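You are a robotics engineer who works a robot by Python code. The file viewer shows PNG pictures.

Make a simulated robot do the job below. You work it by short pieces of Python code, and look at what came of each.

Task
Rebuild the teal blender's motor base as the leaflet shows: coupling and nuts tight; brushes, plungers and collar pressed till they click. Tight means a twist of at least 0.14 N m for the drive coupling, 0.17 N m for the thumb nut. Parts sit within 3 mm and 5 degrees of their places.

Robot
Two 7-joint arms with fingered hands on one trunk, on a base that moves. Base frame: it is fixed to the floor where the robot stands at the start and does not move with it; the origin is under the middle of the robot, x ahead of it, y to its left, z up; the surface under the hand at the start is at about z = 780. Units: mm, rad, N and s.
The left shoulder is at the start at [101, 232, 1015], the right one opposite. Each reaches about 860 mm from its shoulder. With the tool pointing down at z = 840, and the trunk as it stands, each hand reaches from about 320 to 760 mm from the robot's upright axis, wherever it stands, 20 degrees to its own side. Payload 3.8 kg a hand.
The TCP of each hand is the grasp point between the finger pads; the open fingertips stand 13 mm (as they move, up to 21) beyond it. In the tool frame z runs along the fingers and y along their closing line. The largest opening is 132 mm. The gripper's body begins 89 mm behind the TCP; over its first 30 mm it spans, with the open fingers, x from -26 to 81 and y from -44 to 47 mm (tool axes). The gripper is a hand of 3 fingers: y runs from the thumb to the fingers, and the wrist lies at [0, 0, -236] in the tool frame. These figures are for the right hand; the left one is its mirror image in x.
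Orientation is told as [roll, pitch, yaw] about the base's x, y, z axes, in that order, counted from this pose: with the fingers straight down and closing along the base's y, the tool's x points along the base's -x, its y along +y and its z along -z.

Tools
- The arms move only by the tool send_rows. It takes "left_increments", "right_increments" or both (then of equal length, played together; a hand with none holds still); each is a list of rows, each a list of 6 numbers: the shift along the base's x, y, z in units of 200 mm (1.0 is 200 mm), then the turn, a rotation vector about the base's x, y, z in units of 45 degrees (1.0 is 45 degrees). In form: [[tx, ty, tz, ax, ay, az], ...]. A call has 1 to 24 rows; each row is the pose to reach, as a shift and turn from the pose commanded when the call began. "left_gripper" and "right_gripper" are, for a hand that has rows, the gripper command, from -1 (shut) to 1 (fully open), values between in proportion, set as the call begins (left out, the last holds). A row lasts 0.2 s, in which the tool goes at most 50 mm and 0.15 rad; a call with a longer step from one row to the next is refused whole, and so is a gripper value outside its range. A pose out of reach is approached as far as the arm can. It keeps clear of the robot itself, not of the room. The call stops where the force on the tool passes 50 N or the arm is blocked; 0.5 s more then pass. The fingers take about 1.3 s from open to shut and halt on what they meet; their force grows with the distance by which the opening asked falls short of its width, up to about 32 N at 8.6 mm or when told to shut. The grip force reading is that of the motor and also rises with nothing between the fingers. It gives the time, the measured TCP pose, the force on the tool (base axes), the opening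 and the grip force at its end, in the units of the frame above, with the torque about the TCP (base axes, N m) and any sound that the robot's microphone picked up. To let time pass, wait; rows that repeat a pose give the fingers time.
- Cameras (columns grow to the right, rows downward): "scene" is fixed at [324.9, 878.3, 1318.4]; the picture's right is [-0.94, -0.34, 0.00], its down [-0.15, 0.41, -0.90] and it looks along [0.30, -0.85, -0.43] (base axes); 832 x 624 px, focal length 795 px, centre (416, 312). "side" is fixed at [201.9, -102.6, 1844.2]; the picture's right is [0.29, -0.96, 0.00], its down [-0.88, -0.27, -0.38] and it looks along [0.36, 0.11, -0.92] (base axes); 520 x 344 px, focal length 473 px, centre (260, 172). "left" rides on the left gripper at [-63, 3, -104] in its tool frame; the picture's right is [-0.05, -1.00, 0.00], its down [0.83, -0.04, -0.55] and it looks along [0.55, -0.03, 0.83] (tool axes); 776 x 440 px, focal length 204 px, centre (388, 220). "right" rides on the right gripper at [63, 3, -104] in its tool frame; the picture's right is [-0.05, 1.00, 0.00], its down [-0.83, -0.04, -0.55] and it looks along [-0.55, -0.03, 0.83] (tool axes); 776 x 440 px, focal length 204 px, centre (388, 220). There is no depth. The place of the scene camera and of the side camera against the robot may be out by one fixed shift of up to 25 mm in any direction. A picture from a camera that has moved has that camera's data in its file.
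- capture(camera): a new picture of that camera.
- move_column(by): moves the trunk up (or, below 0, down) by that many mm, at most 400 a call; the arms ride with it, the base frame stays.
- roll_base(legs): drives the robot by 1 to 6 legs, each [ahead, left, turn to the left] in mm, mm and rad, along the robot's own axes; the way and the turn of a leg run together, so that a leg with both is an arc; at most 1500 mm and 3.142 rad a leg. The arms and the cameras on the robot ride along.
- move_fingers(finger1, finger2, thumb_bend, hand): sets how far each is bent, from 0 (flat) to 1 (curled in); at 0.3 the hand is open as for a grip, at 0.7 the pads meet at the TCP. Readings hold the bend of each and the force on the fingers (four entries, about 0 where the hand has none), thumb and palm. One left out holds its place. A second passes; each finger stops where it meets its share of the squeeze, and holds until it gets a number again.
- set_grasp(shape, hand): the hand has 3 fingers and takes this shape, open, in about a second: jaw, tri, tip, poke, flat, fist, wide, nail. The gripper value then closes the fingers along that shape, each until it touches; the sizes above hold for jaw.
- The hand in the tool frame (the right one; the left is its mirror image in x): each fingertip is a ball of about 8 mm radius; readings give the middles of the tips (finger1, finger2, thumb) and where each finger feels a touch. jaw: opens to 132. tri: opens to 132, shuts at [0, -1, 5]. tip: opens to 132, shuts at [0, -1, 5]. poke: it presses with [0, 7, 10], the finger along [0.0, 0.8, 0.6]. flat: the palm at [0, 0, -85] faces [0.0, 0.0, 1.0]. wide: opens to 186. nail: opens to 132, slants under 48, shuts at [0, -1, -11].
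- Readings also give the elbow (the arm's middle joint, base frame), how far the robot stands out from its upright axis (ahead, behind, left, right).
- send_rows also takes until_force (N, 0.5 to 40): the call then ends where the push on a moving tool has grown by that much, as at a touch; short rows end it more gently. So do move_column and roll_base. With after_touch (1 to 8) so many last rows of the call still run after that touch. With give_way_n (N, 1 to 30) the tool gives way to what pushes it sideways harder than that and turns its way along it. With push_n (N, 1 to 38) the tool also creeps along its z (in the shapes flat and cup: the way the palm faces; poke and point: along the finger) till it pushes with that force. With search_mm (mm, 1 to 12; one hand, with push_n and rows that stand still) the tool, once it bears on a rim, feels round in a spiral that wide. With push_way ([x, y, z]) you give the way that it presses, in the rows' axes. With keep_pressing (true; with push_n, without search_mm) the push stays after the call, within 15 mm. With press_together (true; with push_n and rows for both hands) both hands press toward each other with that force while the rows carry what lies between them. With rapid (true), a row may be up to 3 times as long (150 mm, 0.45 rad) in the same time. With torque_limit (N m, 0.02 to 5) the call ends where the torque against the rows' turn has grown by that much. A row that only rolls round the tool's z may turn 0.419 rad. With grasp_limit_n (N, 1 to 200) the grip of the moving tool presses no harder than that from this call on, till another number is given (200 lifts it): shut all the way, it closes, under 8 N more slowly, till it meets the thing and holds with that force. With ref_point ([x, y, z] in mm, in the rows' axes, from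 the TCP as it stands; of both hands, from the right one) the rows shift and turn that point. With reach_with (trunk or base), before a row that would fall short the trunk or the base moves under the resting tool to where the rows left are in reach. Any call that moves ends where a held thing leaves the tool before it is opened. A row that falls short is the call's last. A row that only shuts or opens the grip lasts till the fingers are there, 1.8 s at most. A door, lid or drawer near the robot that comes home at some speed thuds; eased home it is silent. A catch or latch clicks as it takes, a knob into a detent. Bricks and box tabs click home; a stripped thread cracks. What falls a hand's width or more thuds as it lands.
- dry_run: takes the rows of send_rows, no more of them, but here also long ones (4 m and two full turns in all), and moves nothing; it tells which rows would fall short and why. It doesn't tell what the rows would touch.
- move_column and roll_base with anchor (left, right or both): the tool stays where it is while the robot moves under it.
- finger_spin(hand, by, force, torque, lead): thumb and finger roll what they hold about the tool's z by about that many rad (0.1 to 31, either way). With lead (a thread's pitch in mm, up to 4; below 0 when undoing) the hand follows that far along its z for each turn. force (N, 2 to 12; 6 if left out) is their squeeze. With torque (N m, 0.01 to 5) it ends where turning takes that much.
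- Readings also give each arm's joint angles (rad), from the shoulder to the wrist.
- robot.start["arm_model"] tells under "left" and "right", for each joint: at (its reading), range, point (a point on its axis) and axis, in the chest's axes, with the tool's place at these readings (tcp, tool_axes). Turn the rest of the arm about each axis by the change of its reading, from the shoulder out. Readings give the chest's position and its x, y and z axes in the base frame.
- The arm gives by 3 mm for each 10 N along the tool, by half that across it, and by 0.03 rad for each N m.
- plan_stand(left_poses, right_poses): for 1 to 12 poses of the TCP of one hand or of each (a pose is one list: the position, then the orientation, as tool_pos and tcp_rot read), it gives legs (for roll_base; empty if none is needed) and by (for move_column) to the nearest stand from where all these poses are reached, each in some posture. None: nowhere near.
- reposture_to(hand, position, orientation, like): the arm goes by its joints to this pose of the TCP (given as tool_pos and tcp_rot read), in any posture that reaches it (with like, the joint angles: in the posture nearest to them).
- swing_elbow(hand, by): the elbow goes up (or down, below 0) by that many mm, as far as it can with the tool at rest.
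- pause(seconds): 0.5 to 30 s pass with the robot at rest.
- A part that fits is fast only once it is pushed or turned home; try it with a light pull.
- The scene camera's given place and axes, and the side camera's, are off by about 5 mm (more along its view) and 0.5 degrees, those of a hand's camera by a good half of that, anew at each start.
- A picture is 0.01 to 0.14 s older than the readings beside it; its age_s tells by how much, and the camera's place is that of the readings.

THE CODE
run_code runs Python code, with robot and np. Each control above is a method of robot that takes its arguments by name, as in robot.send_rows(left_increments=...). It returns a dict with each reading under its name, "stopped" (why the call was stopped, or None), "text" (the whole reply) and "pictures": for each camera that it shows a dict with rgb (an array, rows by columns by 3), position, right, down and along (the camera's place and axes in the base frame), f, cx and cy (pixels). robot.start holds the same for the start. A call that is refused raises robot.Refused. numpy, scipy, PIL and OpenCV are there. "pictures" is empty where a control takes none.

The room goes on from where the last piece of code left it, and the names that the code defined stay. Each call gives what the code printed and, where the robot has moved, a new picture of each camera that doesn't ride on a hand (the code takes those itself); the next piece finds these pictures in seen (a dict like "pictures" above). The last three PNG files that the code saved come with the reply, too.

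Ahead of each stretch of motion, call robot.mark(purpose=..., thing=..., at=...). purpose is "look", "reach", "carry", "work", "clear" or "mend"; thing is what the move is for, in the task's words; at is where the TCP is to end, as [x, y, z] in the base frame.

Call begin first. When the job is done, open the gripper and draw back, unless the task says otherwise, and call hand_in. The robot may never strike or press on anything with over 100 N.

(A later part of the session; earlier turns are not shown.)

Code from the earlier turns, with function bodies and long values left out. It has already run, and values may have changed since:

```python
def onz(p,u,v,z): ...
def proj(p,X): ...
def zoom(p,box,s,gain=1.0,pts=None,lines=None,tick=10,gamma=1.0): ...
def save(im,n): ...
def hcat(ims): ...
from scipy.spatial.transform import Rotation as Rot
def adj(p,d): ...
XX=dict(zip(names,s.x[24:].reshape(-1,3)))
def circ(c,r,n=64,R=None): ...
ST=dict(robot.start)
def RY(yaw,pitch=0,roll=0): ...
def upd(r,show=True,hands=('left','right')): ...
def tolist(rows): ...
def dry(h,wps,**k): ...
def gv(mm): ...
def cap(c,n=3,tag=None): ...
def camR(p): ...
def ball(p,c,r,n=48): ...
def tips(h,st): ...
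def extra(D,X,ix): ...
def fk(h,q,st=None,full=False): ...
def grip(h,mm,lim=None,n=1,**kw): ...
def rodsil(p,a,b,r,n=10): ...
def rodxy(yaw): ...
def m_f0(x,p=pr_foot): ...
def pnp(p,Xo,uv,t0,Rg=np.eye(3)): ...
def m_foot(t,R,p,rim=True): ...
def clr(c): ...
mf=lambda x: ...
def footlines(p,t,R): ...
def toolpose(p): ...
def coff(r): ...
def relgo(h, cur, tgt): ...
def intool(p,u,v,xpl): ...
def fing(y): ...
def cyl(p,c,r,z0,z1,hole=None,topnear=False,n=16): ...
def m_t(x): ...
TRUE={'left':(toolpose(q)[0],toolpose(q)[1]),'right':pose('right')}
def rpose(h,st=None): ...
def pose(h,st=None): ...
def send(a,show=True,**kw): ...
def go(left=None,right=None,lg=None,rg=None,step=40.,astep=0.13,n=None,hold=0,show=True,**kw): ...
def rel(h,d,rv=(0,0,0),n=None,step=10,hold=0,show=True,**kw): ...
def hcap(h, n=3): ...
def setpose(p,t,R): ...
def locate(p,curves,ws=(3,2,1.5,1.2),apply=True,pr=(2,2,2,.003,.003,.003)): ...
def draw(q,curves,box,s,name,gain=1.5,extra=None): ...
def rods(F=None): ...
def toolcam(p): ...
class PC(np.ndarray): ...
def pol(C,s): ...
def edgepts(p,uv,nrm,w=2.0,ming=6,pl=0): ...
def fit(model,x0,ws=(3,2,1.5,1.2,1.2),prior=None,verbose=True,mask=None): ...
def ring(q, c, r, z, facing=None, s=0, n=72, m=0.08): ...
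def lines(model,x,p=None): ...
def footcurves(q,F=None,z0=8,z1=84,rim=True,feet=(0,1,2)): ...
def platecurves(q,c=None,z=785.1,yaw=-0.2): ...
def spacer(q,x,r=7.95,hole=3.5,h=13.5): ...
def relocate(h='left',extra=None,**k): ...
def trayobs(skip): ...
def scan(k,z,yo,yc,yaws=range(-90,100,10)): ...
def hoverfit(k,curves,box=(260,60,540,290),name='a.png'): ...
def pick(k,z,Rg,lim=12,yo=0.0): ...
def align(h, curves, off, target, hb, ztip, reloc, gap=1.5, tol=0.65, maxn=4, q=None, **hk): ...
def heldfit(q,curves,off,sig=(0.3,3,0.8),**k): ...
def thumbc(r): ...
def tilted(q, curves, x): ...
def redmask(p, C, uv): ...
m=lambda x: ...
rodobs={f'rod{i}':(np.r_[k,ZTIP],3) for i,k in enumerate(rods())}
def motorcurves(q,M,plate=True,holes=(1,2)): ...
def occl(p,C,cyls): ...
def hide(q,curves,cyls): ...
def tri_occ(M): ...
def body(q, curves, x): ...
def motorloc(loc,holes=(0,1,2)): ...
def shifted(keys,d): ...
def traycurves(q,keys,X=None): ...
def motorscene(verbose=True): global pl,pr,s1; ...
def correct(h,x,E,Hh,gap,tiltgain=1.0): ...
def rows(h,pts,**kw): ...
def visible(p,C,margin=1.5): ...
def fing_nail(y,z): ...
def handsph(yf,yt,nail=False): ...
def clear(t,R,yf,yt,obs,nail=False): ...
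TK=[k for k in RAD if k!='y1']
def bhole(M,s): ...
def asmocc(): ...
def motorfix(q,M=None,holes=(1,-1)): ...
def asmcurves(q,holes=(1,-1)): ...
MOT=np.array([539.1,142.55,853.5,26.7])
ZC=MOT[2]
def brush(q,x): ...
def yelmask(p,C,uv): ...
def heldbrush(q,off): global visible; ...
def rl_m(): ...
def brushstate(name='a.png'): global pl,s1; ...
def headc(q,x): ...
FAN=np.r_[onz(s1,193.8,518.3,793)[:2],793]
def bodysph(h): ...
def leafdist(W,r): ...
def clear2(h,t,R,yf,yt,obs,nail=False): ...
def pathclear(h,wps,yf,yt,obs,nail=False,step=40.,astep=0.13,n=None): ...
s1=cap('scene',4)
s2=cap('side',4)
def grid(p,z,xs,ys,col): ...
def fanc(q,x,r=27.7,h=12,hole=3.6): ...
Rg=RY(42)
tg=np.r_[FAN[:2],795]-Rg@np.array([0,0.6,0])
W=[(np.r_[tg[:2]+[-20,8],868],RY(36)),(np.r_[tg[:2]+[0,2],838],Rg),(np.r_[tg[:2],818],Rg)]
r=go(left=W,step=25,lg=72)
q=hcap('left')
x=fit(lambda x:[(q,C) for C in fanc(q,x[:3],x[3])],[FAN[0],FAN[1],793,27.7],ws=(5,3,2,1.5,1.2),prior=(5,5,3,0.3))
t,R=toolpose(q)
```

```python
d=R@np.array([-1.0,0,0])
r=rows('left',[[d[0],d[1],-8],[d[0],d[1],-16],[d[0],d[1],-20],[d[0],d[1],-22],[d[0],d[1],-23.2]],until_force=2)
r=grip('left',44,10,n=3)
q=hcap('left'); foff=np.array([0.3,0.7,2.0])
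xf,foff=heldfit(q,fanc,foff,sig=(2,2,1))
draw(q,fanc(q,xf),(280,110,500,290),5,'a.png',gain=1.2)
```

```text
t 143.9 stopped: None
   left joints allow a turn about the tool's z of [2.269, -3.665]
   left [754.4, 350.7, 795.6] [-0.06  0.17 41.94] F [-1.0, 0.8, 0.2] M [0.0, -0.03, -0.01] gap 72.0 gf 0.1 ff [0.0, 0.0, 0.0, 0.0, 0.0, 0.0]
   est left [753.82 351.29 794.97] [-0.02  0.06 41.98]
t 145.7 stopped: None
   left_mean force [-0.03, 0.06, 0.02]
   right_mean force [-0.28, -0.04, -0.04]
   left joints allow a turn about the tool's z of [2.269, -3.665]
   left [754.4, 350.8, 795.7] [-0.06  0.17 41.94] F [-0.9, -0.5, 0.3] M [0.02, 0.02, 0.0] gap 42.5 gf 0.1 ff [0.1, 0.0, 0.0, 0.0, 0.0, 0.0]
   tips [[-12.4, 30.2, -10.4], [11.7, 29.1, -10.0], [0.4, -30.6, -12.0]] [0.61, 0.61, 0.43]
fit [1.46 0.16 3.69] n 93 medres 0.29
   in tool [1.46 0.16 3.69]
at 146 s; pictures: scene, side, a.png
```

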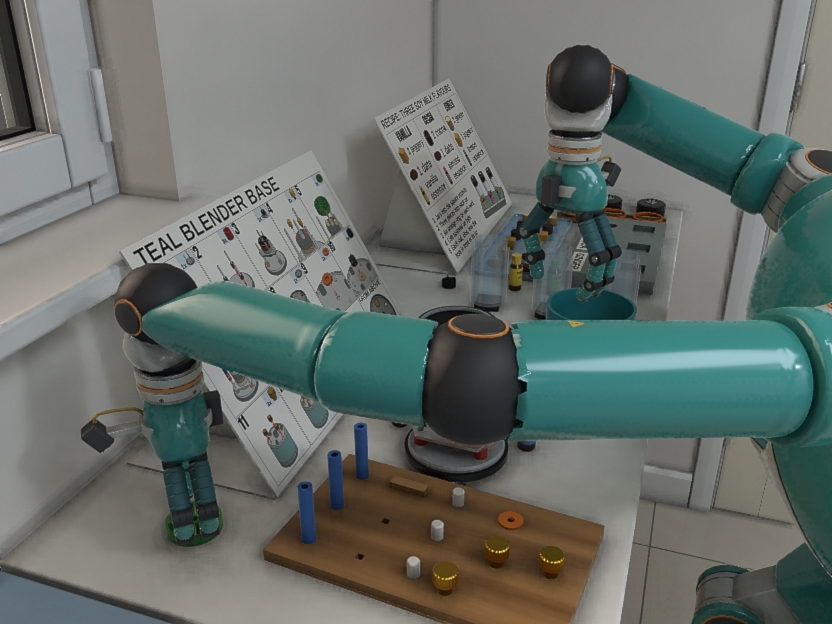

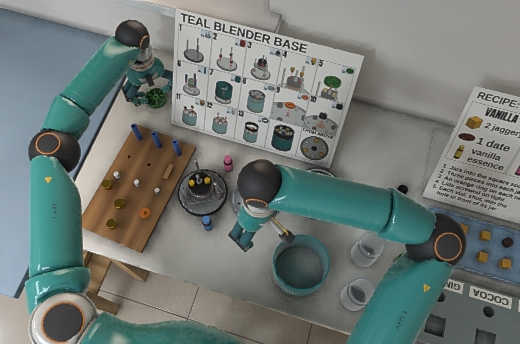

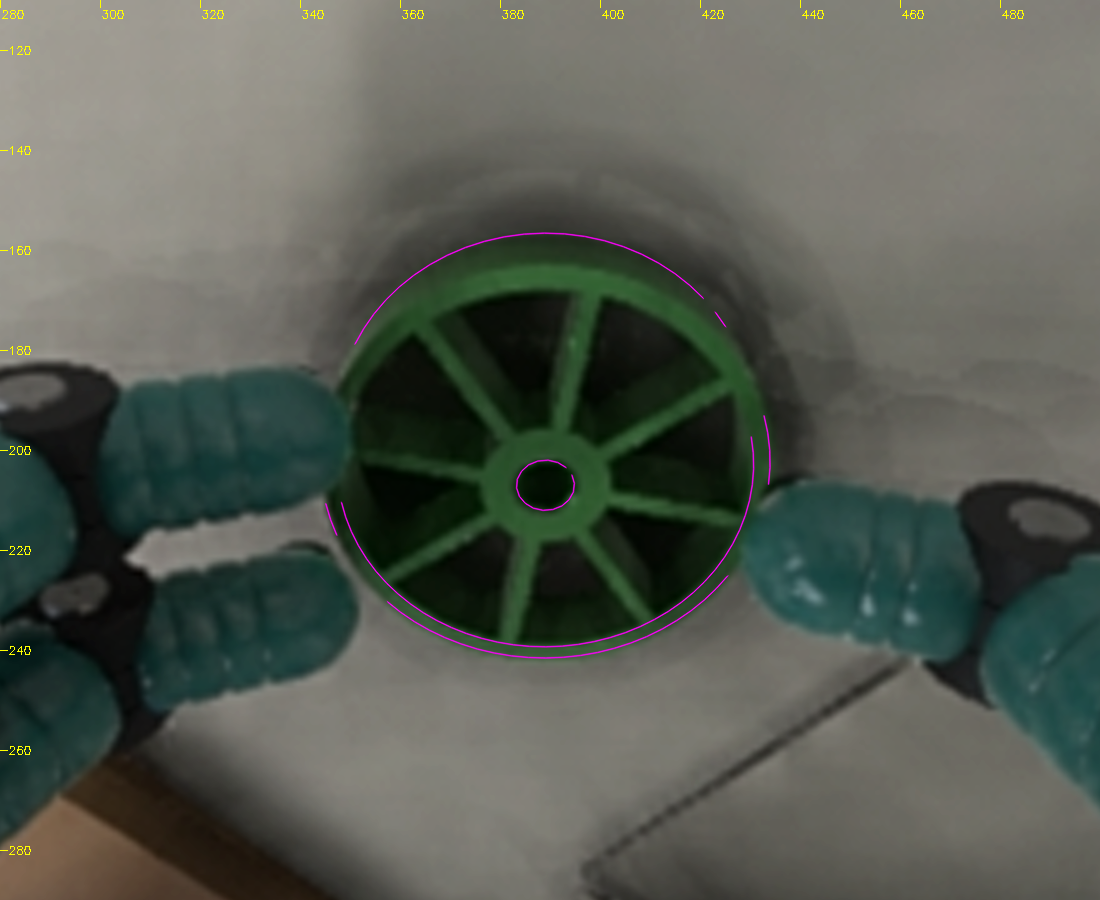

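```python
robot.mark(purpose='mend',thing='fan',at=[753.0,351.0,794.0])
r=rows('left',[[0,0,6]])
r=robot.set_grasp(shape='tip',hand='left'); upd(r,True,['left']); print(ST['left_fingertips'])
robot.mark(purpose='reach',thing='fan',at=[753.0,351.0,794.0])
d=R@np.array([0.9,-0.3,0])
r=send({'left_increments':tolist([list(np.array(p)/200)+[0,0,0] for p in [[0,0,0],[0,0,0],[d[0],d[1],-2],[d[0],d[1],-4.5],[d[0],d[1],-6],[d[0],d[1],-7]]]),'left_gripper':gv(62)},until_force=2)
print(ST['left_fingertips'])
r=grip('left',44,10,n=2)
q=hcap('left'); foff=np.array([0.3,0.7,2.5])
xf,foff=heldfit(q,fanc,foff,sig=(2,2,1))
draw(q,fanc(q,xf),(280,110,500,290),5,'a.png',gain=1.2)
```

```text
t 146.1 stopped: None
   left joints allow a turn about the tool's z of [2.269, -3.665]
   left [754.1, 351.0, 800.9] [-0.06  0.17 41.94] F [0.1, 0.2, 0.7] M [0.0, 0.0, -0.05] gap 42.4 gf 0.1 ff [0.1, 0.1, 0.0, 0.1, 0.0, 0.0]
   est left [753.83 351.29 800.97] [-0.02  0.06 41.98]
t 147.0 stopped: None
   left [754.2, 351.1, 800.9] [-0.06  0.17 41.94] F [-0.3, 0.2, -1.0] M [0.02, 0.01, 0.0] gap 124.3 gf 0.1 ff [0.0, 0.0, 0.0, 0.0, 0.0, 0.0]
[[-11.9, 70.0, 6.5], [11.6, 68.9, 5.8], [0.4, -71.8, 4.6]]
t 150.0 stopped: None
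   left_touch [[-13.0, 40.3, 13.5], None, None]
   left joints allow a turn about the tool's z of [2.269, -3.665]
   left [752.9, 351.5, 793.5] [-0.06  0.23 41.94] F [0.4, -0.1, 0.2] M [0.0, 0.05, -0.01] gap 61.8 gf 0.1 ff [0.6, 0.1, 0.0, 0.0, 0.1, 0.0]
   est left [753.35 350.47 793.97] [-0.02  0.06 41.98]
[[-12.4, 39.8, 5.4], [11.8, 39.5, 4.3], [-0.2, -40.3, 4.5]]
t 151.5 stopped: None
   left_mean force [-0.09, 0.19, 0.61]
   left_touch [[-10.4, 26.9, 6.6], [9.2, 27.1, 5.1], [0.5, -26.5, 4.2]]
   right_mean force [0.25, -0.02, -0.19]
   left joints allow a turn about the tool's z of [2.269, -3.665]
   left [752.8, 351.7, 793.7] [-0.06  0.17 41.94] F [0.3, -0.1, 0.6] M [-0.01, 0.02, -0.01] gap 48.0 gf 10.5 ff [5.0, 5.1, 0.1, 0.0, 9.5, 0.0]
   tips [[-11.4, 31.9, 4.4], [12.0, 32.4, 5.1], [0.4, -33.4, 3.1]] [0.55, 0.55, 0.56]
fit [0.45 0.81 2.52] n 92 medres 0.30
   in tool [0.45 0.81 2.52]
at 152 s; pictures: scene, side, a.png
```

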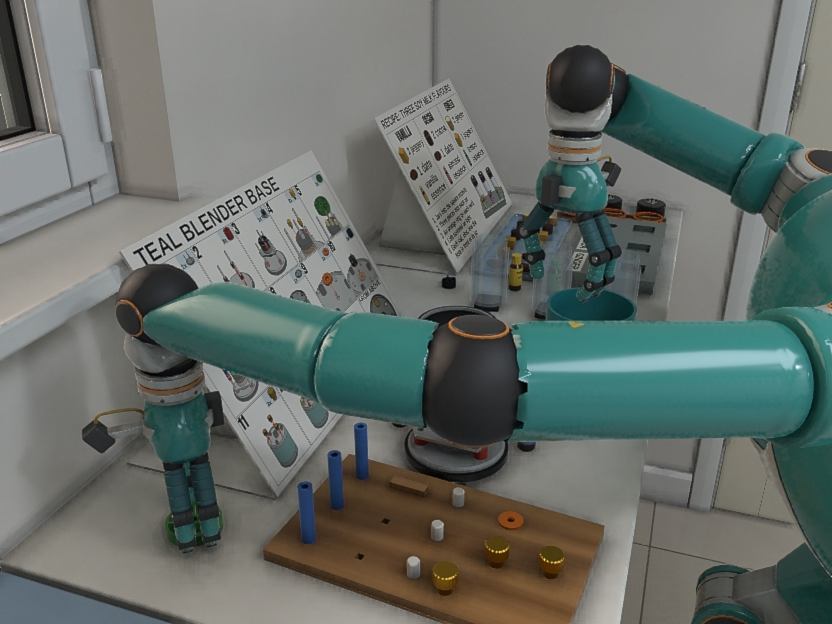

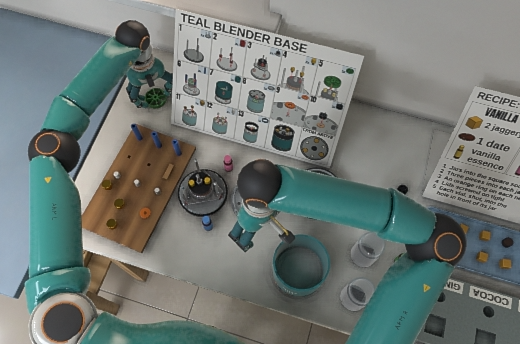

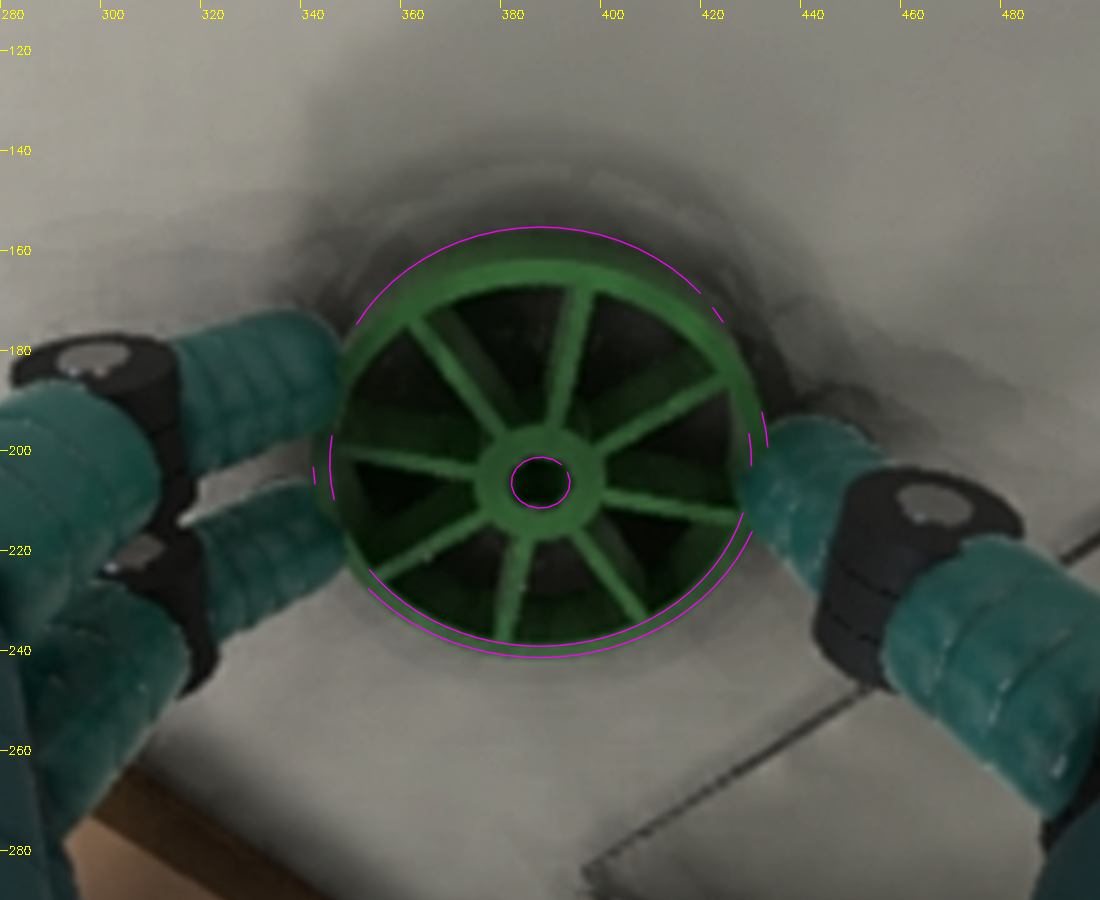

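```python
foff=np.array([0.45,0.8,1.9]); Rg=RY(17.7); t,R=TRUE['left']
tg=np.r_[MOT[:2],ZC+44+7+12]-Rg@foff
W=[(t+[-2,2,30],R),(t+[-35,0,85],RY(40)),(np.array([650,300,925.]),RY(32)),(np.r_[tg[:2]+[12,20],936],RY(19)),(tg+[0,0,8],Rg),(tg,Rg)]
ob=dict(trayobs('')); ob.update(rodobs); ob['shaft']=(np.r_[MOT[:2],ZC+44],3)
print(tg,pathclear('left',W,33,34,ob,False,step=35)); rr=dry('left',W,step=35)
if 'every row' in rr['text']:
    robot.mark(purpose='carry',thing='fan',at=[float(tg[0]),float(tg[1]),879.5])
    r=go(left=W,step=35,hold=1)
    q=locate(hcap('left'),lambda q:hide(q,asmcurves(q),[(TRUE['left'][0][:2],29,TRUE['left'][0][2]-15,TRUE['left'][0][2])])+traycurves(q,TK))
    xf,o=heldfit(q,lambda q,x:fanc(q,x,27.6),foff,sig=(2,2,0.7)); print('err',MOT[:2]-xf[:2],xf)
    draw(q,fanc(q,xf,27.6)+asmcurves(q)+traycurves(q,TK),(200,60,540,300),4,'a.png',gain=1.2)
```

```text
[539.77 141.92 918.4 ] (13, {'rod1': (13.5, array([540., 142., 918.])), 'leaflet': (13.9, array([722., 348., 870.])), 'rod2': (14.1, array([540., 142., 918.])), 'rod0': (25.5, array([572., 191., 933.]))})
13 every row is in reach
left fingertips at the last pose, as now bent (base frame): [[541.0, 176.0, 914.0], [518.0, 169.0, 914.0], [549.0, 110.0, 915.0]]
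t 154.5 stopped: None
   left_touch [[-8.7, 26.6, 5.4], [9.4, 27.5, 4.6], [0.1, -27.9, 4.7]]
   left joints allow a turn about the tool's z of [2.967, -3.142]
   left [538.0, 141.1, 917.2] [-0.34 -0.23 17.48] F [1.1, -0.4, 0.5] M [-0.02, 0.0, 0.01] gap 47.7 gf 10.4 ff [4.4, 4.7, 0.1, 0.0, 9.4, 0.0]
   est left [539.06 141.59 917.92] [-0.14 -0.09 17.61]
   locate shift [-0.71  0.17  0.18] [-0.16 -0.13 -0.11] -> tool [538.55 141.59 918.04] [-0.33 -0.17 17.51]
fit [0.79 0.87 2.51] n 94 medres 0.31
   in tool [0.79 0.87 2.51]
err [1.56 0.39] [537.54 142.16 915.53]
at 155 s; pictures: scene, side, a.png
```

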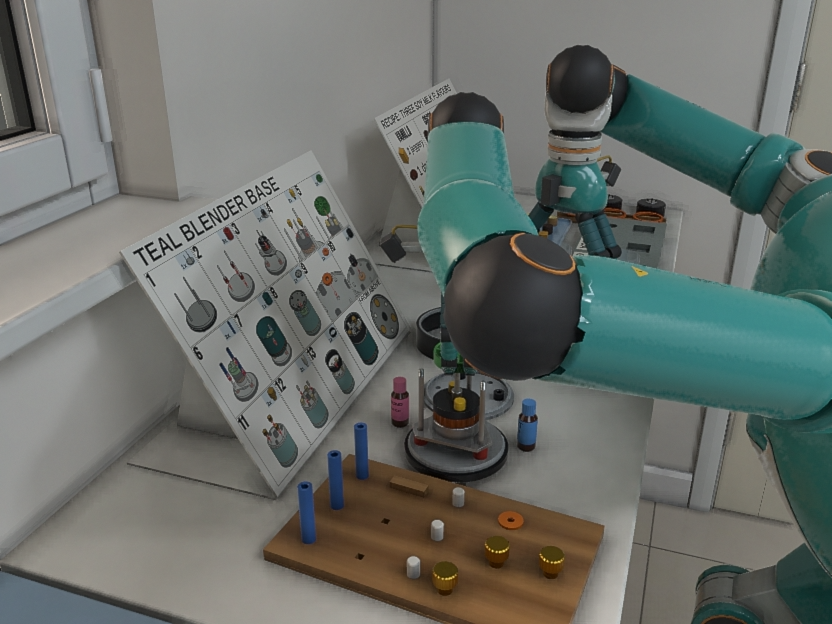

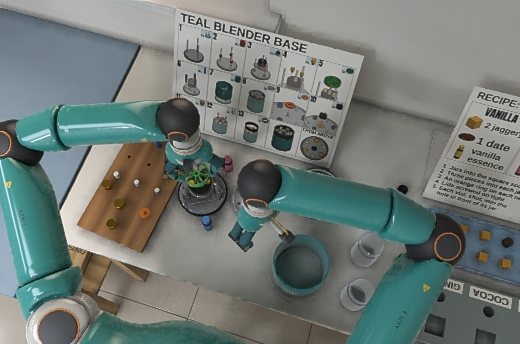

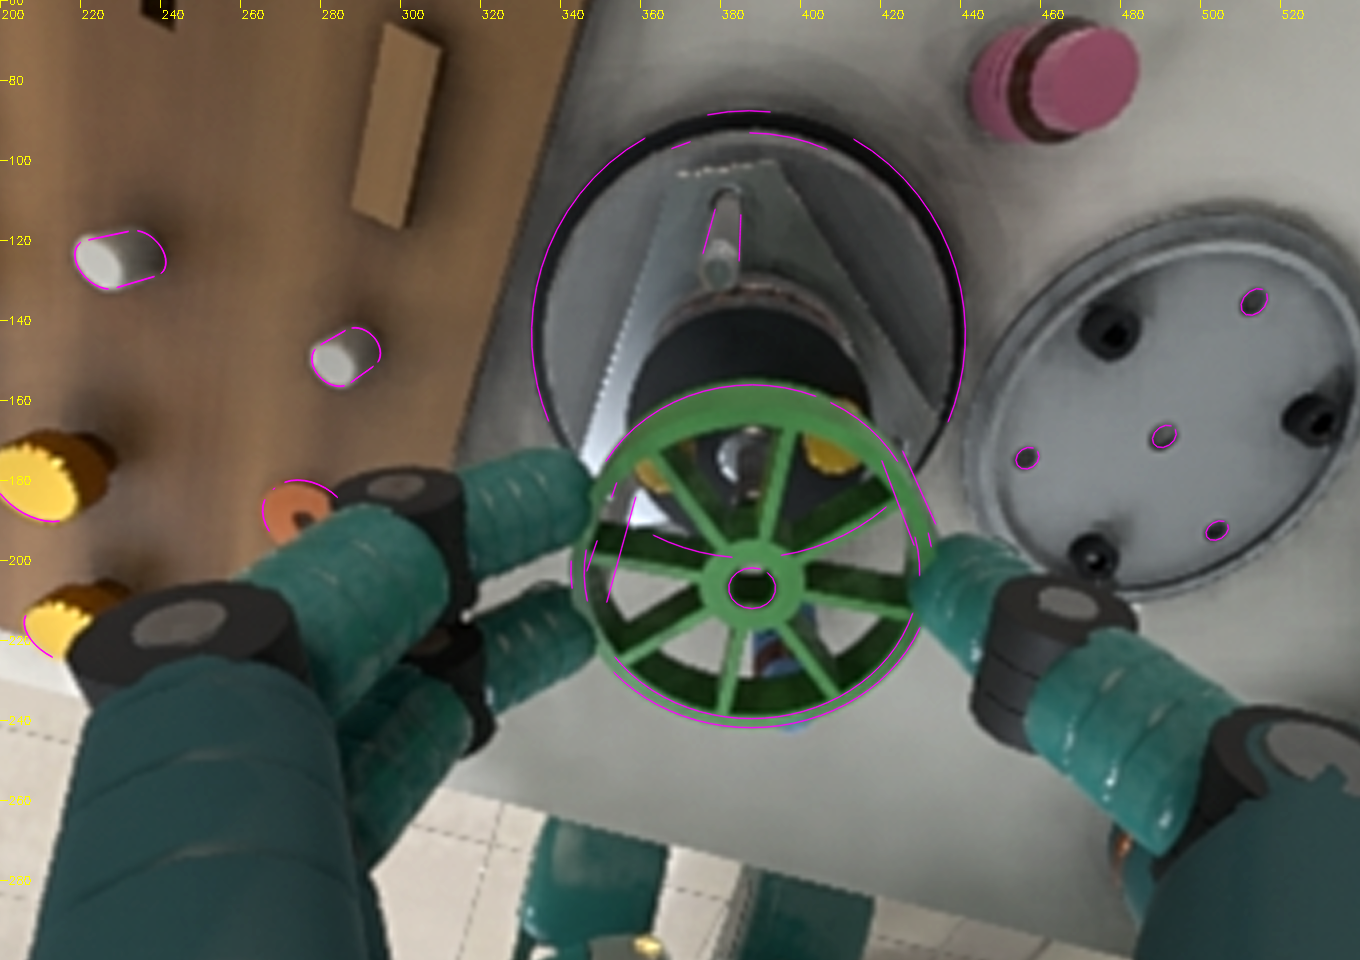

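```python
def fanc2(q,x,r=27.7,h=12,hole=3.6,hub=8):
    c=x[:2];z=x[2]
    return [ring(q,c,r,z,False,0),ring(q,c,r,z-h,True,0),ring(q,c,r-2,z,False,1),ring(q,c,r-2,z,True,0),ring(q,c,hole,z,None,1,24),ring(q,c,hub,z,None,0,48)]
t,R=toolpose(q)
for zt in (1.5,2.5):
    o=fit(lambda o:[(q,C) for C in fanc2(q,t+R@o[:3],*o[3:])],[0.3,0.85,zt,27.7,12,3.6,8],ws=(2,1.5,1.2,1),prior=(3,3,0.02,1,1,1,1)); print(zt,MOT[:2]-(t+R@o[:3])[:2])
o=fit(lambda o:[(q,C) for C in fanc2(q,t+R@o[:3],*o[3:])],[0.3,0.85,1.7,27.7,12,3.6,8],ws=(2,1.5,1.2,1),prior=(3,3,0.02,1,1,1,1))
xf=t+R@o[:3]
s1=cap('scene',6); qr=hcap('right')
qr=locate(qr,lambda q:asmcurves(q)+motorfix(q,holes=()))
a=draw(q,fanc2(q,xf,*o[3:]),(335,145,440,250),7,None,gain=1.2)
b=zoom(s1,(425,335,485,395),12,1.8,lines=lines(lambda _:[(s1,C) for C in fanc2(s1,xf,*o[3:])[:2]],None))
u=proj(qr,xf); print(u)
c=zoom(qr,(u[0]-45,u[1]-60,u[0]+45,u[1]+30),8,1.0,lines=[proj(qr,circ(xf,o[3])),proj(qr,circ(xf-[0,0,12],o[3])),(proj(qr,circ(np.r_[MOT[:2],ZC+44],3)),(0,255,0))])
save(hcat([a,b]),'a.png'); save(c,'b.png')
```

```text
fit [ 0.1   0.79  1.5  27.15 14.46  3.6   8.04] n 188 medres 0.20
1.5 [0.88 0.25]
fit [ 0.69  0.76  2.5  27.39 14.67  3.63  8.12] n 182 medres 0.20
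2.5 [1.42 0.45]
fit [ 0.22  0.79  1.7  27.2  14.51  3.61  8.06] n 186 medres 0.20
   locate shift [ 0.83  0.72 -0.02] [-0.21  0.28  0.1 ] -> tool [455.63 -25.82 943.53] [ 0.26  0.21 61.87]
[402.11 328.48]
at 155 s; pictures: a.png, b.png
```

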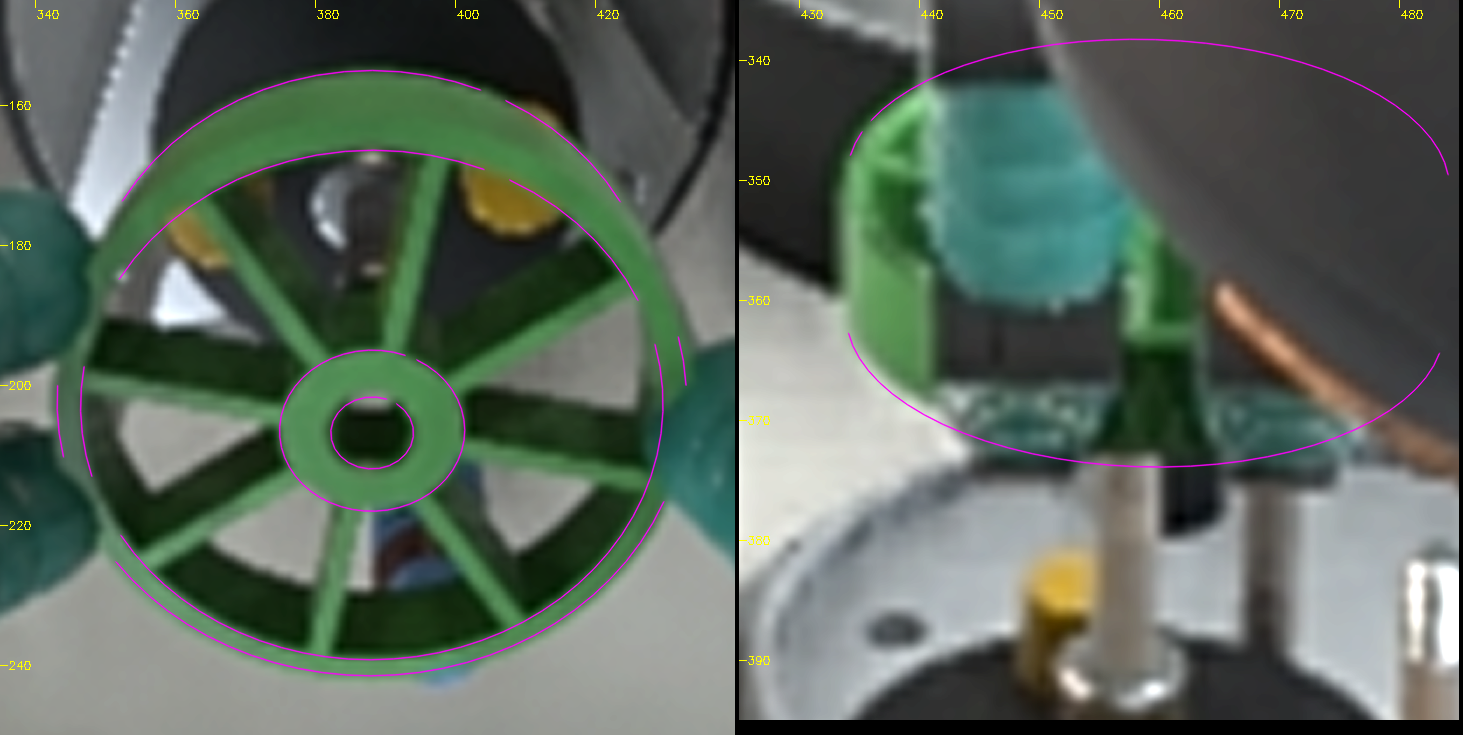

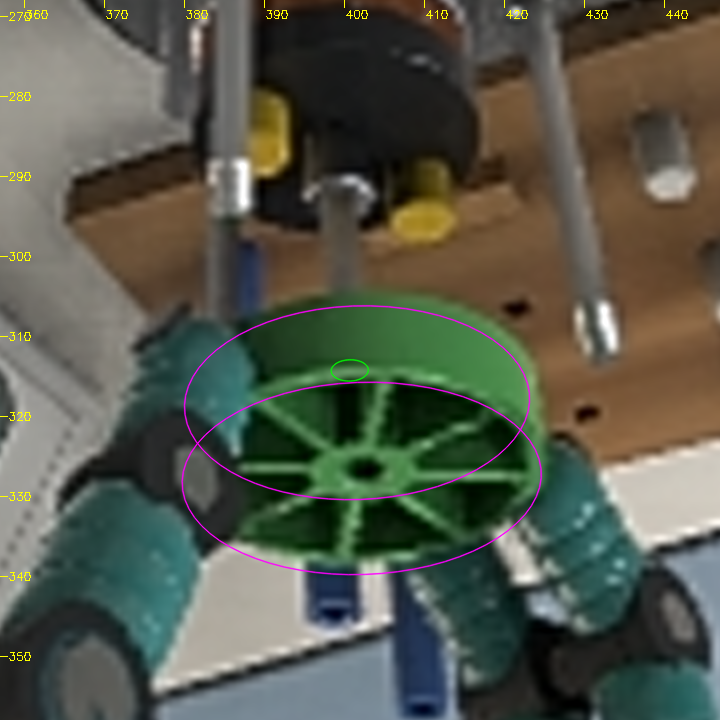

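```python
def fanm(p,x): return tilted(p,lambda l,z:fanc2(l,z,x[5],x[6],3.6,8.05),x[:5])
def m(x):
    qq=adj(qr,x[7:13]); fr=fanm(qq,x); fs=fanm(s1,x)
    for C in fs:
        uv=proj(s1,np.asarray(C)); C.ok=C.ok&((uv[:,0]<440)|((uv[:,0]>454)&(uv[:,0]<461)&(uv[:,1]>368)))
    for C in fr:
        uv=proj(qq,np.asarray(C)); C.ok=C.ok&(uv[:,0]>390)
    return [(q,C) for C in fanm(q,x)]+[(qq,C) for C in fr+hide(qq,asmcurves(qq)+motorfix(qq,holes=()),[(x[:2],30,x[2]-14,x[2])])]+[(s1,C) for C in fs[:2]]
x=fit(m,np.r_[xf,0,0,27.5,12.5,np.zeros(6)],ws=(2.5,2,1.5,1.2,1),prior=(3,3,3,.05,.05,1,2,1,1,1,.003,.003,.003))
qq=adj(qr,x[7:13]); Rt=Rot.from_rotvec([x[3],x[4],0]).as_matrix(); hb=x[:3]-Rt[:,2]*x[6]
print('tilt',np.degrees(x[3:5]),'hole bottom',hb,'err',MOT[:2]-hb[:2],'in tool',R.T@(x[:3]-t))
a=draw(q,fanm(q,x),(335,145,440,250),7,None,gain=1.2)
u=proj(qq,x[:3]); c=draw(qq,fanm(qq,x)+asmcurves(qq)+motorfix(qq,holes=()),(u[0]-55,u[1]-100,u[0]+55,u[1]+20),7,None,gain=1.0)
save(hcat([a,c]),'a.png')
```

```text
fit [537.67 142.13 915.43  -0.02  -0.01  27.52  12.6   -0.03   0.27   1.35  -0.     0.    -0.  ] n 838 medres 0.24
tilt [-0.95 -0.73] hole bottom [537.83 141.92 902.83] err [1.27 0.63] in tool [0.68 0.79 2.61]
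at 155 s; pictures: a.png
```

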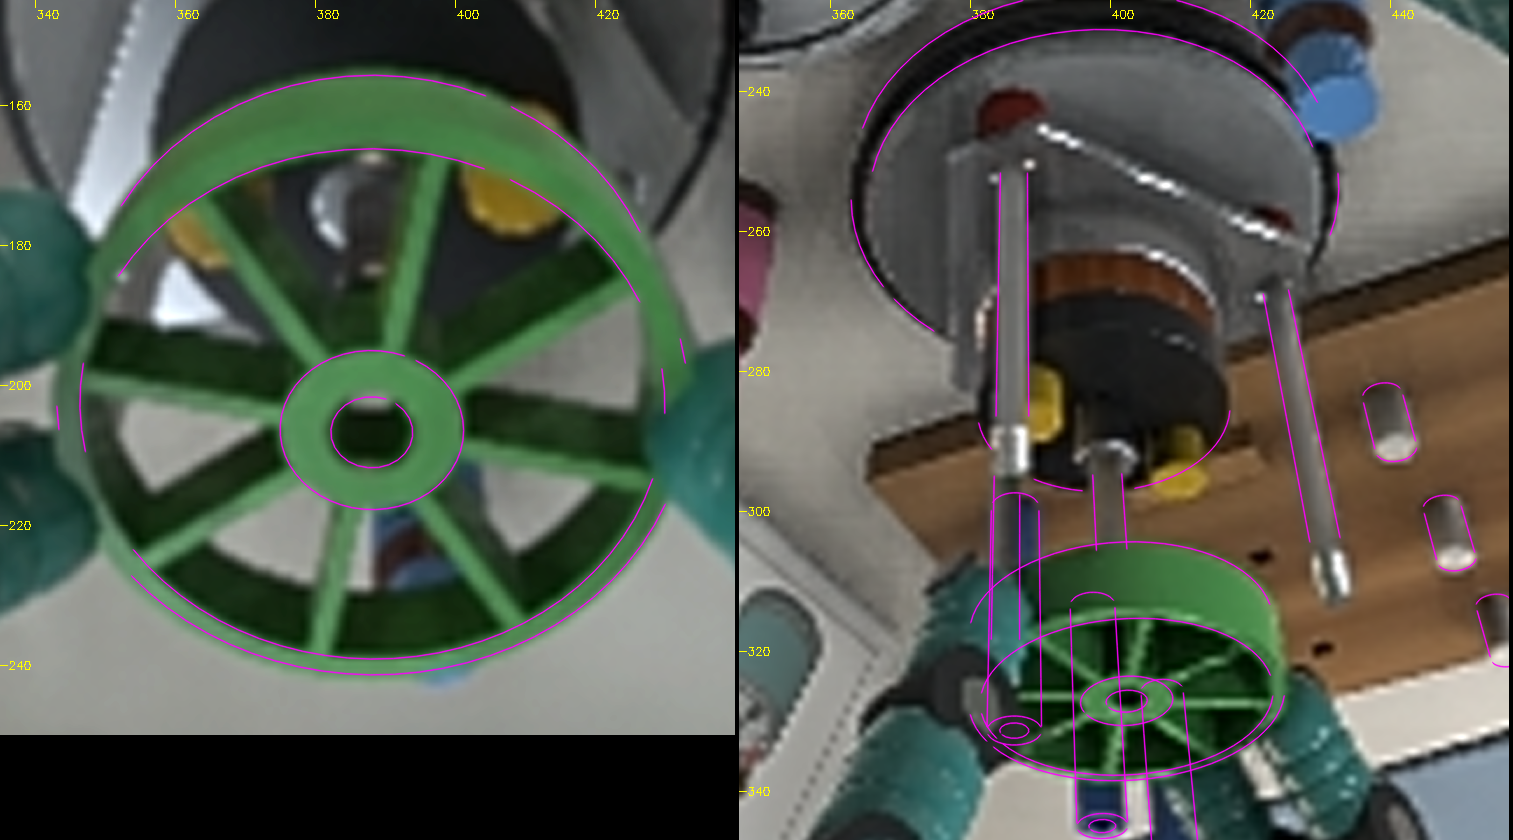

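```python
foff=np.array([0.65,0.8,2.6]); ex,ey=1.3,0.6
r=rows('left',[[ex,ey,-1.5],[ex,ey,-3.5],[ex,ey,-5.5],[ex,ey,-8],[ex,ey,-12],[ex,ey,-17],[ex,ey,-22],[ex,ey,-27],[ex,ey,-32],[ex,ey,-35.5],[ex,ey,-37.5],[ex,ey,-39]],until_force=3)
q=locate(hcap('left'),lambda q:hide(q,asmcurves(q),[(TRUE['left'][0][:2],29,TRUE['left'][0][2]-15,TRUE['left'][0][2])])+traycurves(q,TK))
xf,o=heldfit(q,lambda q,x:fanc2(q,x,27.5,12.6),foff,sig=(2,2,0.3)); print('err',MOT[:2]-xf[:2],xf)
a=draw(q,fanc2(q,xf,27.5,12.6),(320,130,460,260),6,None,gain=1.2)
qr=hcap('right'); u=proj(qr,xf); c=draw(qr,[],(u[0]-55,u[1]-60,u[0]+55,u[1]+40),8,None,gain=1.0)
save(hcat([a,c]),'a.png')
```

```text
t 157.7 stopped: stopped in row 12 (left hand): the force on the tool changed by as much as was asked; the commanded pose now lies on the row's line, as far along as the tool got
   left_touch [[-9.4, 26.3, 5.2], [9.6, 27.1, 4.7], [-0.2, -27.4, 3.7]]
   left joints allow a turn about the tool's z of [2.967, -2.967]
   stopped in row 12 (left hand) the force on the tool changed by as much as was asked; the commanded pose now lies on the row's line, as far along as the tool got
   left [539.9, 141.5, 881.4] [-0.34 -0.11 17.48] F [-0.6, -0.7, 0.7] M [0.05, 0.01, -0.02] gap 47.7 gf 9.7 ff [4.5, 5.1, 0.0, 0.1, 9.5, 0.1]
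   est left [539.9 141.5 881.4] [-0.33 -0.17 17.51]
   locate shift [ 0.49  1.22 -1.11] [-0.03 -0.11 -0.05] -> tool [540.56 142.71 880.2 ] [-0.39 -0.26 17.45]
fit [0.26 0.75 1.65] n 179 medres 0.36
   in tool [0.26 0.75 1.65]
err [-1.  -0.8] [540.1  143.35 878.54]
at 158 s; pictures: scene, side, a.png
```

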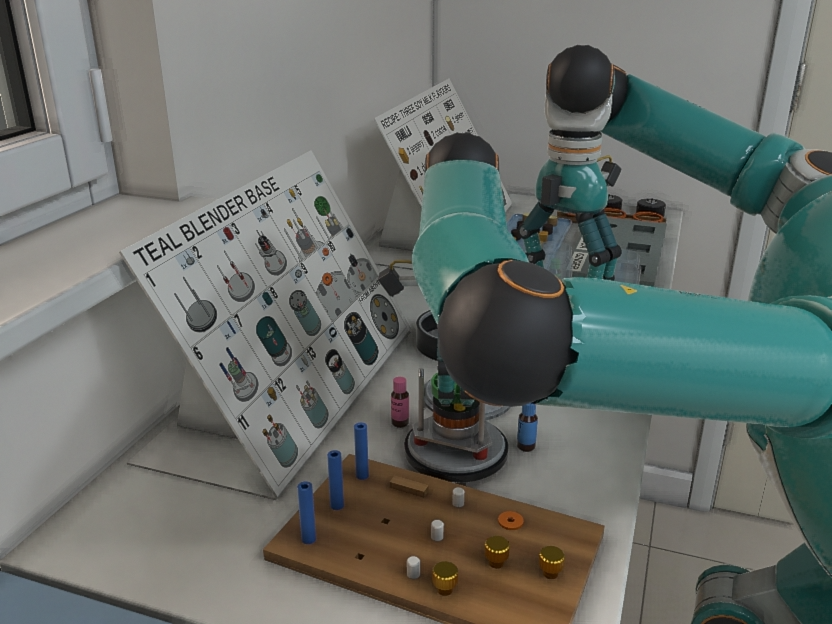

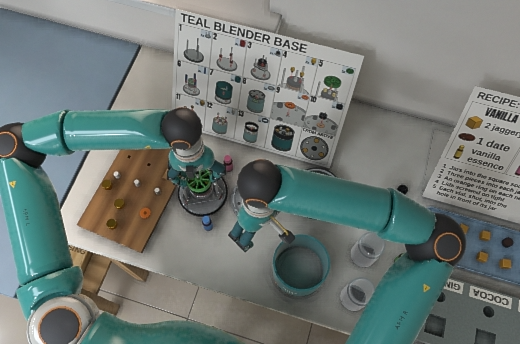

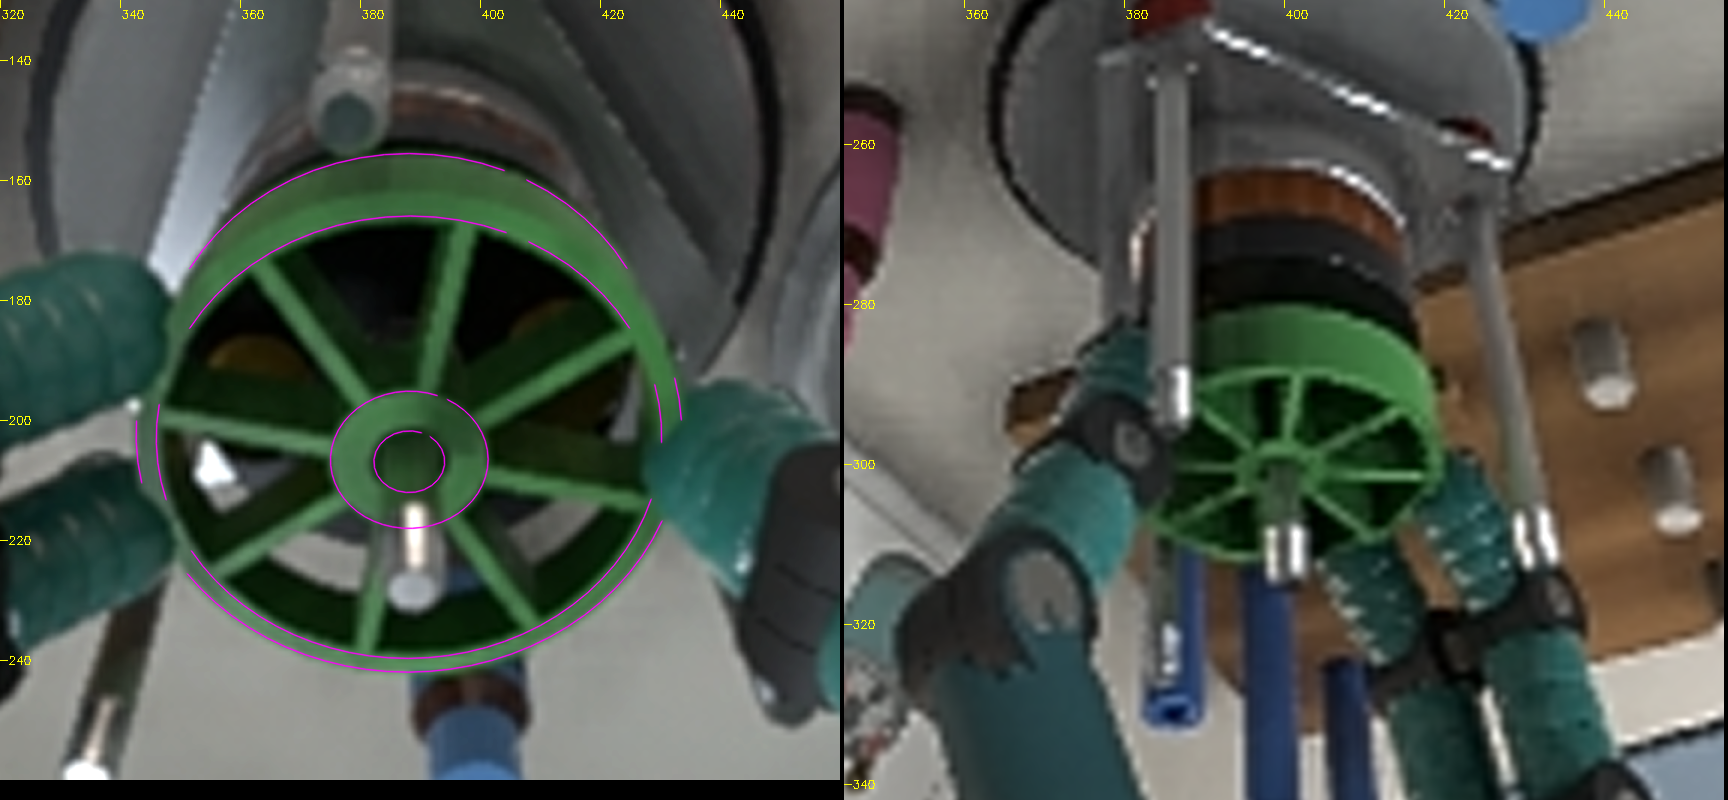

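```python
ob=dict(rodobs); ob['shaft']=(np.r_[MOT[:2],ZC+44],3); ob['fan']=(np.r_[MOT[:2],878.2],27.6)
for i,yaws in enumerate([(-10,-5,0,5,10),(-16,-11,-6,-1,4),(-130,-125,-120,-115,-110)]):
    o2={kk:v for kk,v in ob.items() if kk!=f'rod{i}'}
    for yaw in yaws:
        Rg=RY(yaw); tg=np.r_[rods()[i],884.5]-Rg@np.array([0.5,2.3,0])
        print(i,yaw,list(clear2('left',tg,Rg,11,12,o2).items())[:2],list(clear2('left',tg,Rg,17,18,o2).items())[:1])
```

```text
0 -10 [('fan', -1.5), ('shaft', 20.4)] [('fan', -2.8)]
0 -5 [('fan', -0.3), ('shaft', 22.7)] [('fan', -1.0)]
0 0 [('fan', 0.8), ('shaft', 24.7)] [('fan', 0.7)]
0 5 [('fan', -0.4), ('shaft', 24.0)] [('fan', 2.4)]
0 10 [('fan', -1.6), ('shaft', 22.8)] [('fan', 2.3)]
1 -16 [('fan', -1.4), ('shaft', 23.1)] [('fan', 2.5)]
1 -11 [('fan', -0.1), ('shaft', 24.4)] [('fan', 3.0)]
1 -6 [('fan', 1.2), ('shaft', 25.2)] [('fan', 1.3)]
1 -1 [('fan', 0.2), ('shaft', 23.2)] [('fan', -0.5)]
1 4 [('fan', -1.0), ('shaft', 20.9)] [('fan', -2.2)]
2 -130 [('fan', -0.3), ('shaft', 21.8)] [('fan', -1.4)]
2 -125 [('fan', 0.9), ('shaft', 24.1)] [('fan', 0.3)]
2 -120 [('fan', 1.3), ('shaft', 25.8)] [('fan', 2.0)]
2 -115 [('fan', 0.1), ('shaft', 24.6)] [('fan', 3.8)]
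2 -110 [('fan', -1.1), ('shaft', 23.4)] [('fan', 2.6)]
at 158 s; pictures: none, as the robot has not moved
```

```python
t,R=TRUE['left']
robot.mark(purpose='clear',thing='fan',at=[float(t[0]),float(t[1]),921.0])
r=send({'left_increments':tolist([list(np.array(p)/200)+[0,0,0] for p in [[0,0,0],[-0.3,-0.3,2],[-0.3,-0.3,14],[-0.3,-0.3,30],[-0.3,0,41]]]),'left_gripper':gv(60)})
def tubehover(kk,yaw,via,lg=30):
    Rg=RY(yaw); tg=np.r_[XX[kk][:2],857.0]-Rg@np.array([0.5,2.3,0])
    W=via+[(tg+[0,0,40],Rg),(tg+[0,0,20],Rg)]
    ob=dict(trayobs(kk)); ob.update(rodobs); ob['shaft']=(np.r_[MOT[:2],ZC+44],3)
    pc=pathclear('left',W,25,25,ob,False,step=35); print(pc); assert min(v[0] for v in pc[1].values())>3
    assert 'every row' in dry('left',W+[(tg,Rg)],step=35)['text']
    robot.mark(purpose='reach',thing='blue tube',at=[float(v) for v in tg])
    go(left=W,lg=lg,step=35)
    q,dm=hoverfit(kk,None)
    return np.r_[XX[kk][:2],857.0]-Rg@np.array([0.5,2.3,0]),Rg,dm
tg,Rg,dm=tubehover('b1',4,[(np.array([575,185,924.]),RY(11))])
```

```text
t 159.8 stopped: None
   left joints allow a turn about the tool's z of [2.967, -3.142]
   left [540.0, 141.7, 921.7] [-0.34 -0.11 17.48] F [0.0, 0.1, -0.1] M [0.03, 0.03, -0.03] gap 59.8 gf 0.1 ff [0.1, 0.0, 0.0, 0.0, 0.1, 0.0]
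   est left [540.25 142.64 921.24] [-0.39 -0.25 17.46]
(6, {'rod0': (11.3, array([576., 185., 920.])), 'rod1': (18.3, array([542., 145., 921.])), 'shaft': (18.8, array([548., 152., 922.])), 'b2': (20.4, array([618., 231., 877.]))})
7 every row is in reach
left fingertips at the last pose, as now bent (base frame): [[628.0, 269.0, 852.0], [604.0, 268.0, 853.0], [621.0, 192.0, 853.0]]
t 161.5 stopped: None
   left joints allow a turn about the tool's z of [2.269, -3.665]
   left [619.0, 231.9, 876.7] [0.06 0.63 4.3 ] F [0.1, 0.2, -0.5] M [0.01, -0.01, 0.05] gap 30.9 gf 0.1 ff [0.0, 0.0, 0.1, 0.1, 0.1, 0.1]
   est left [618.49 231.25 876.92] [0.01 0.16 4.08]
   locate shift [ 0.03  1.28 -1.51] [0.11 0.32 0.22] -> tool [617.95 232.5  875.75] [0.14 0.47 4.29]
fit [617.66 233.26] n 76 medres 0.10
   moved by [ 0.01 -0.02]
at 162 s; pictures: scene, side, a.png
```

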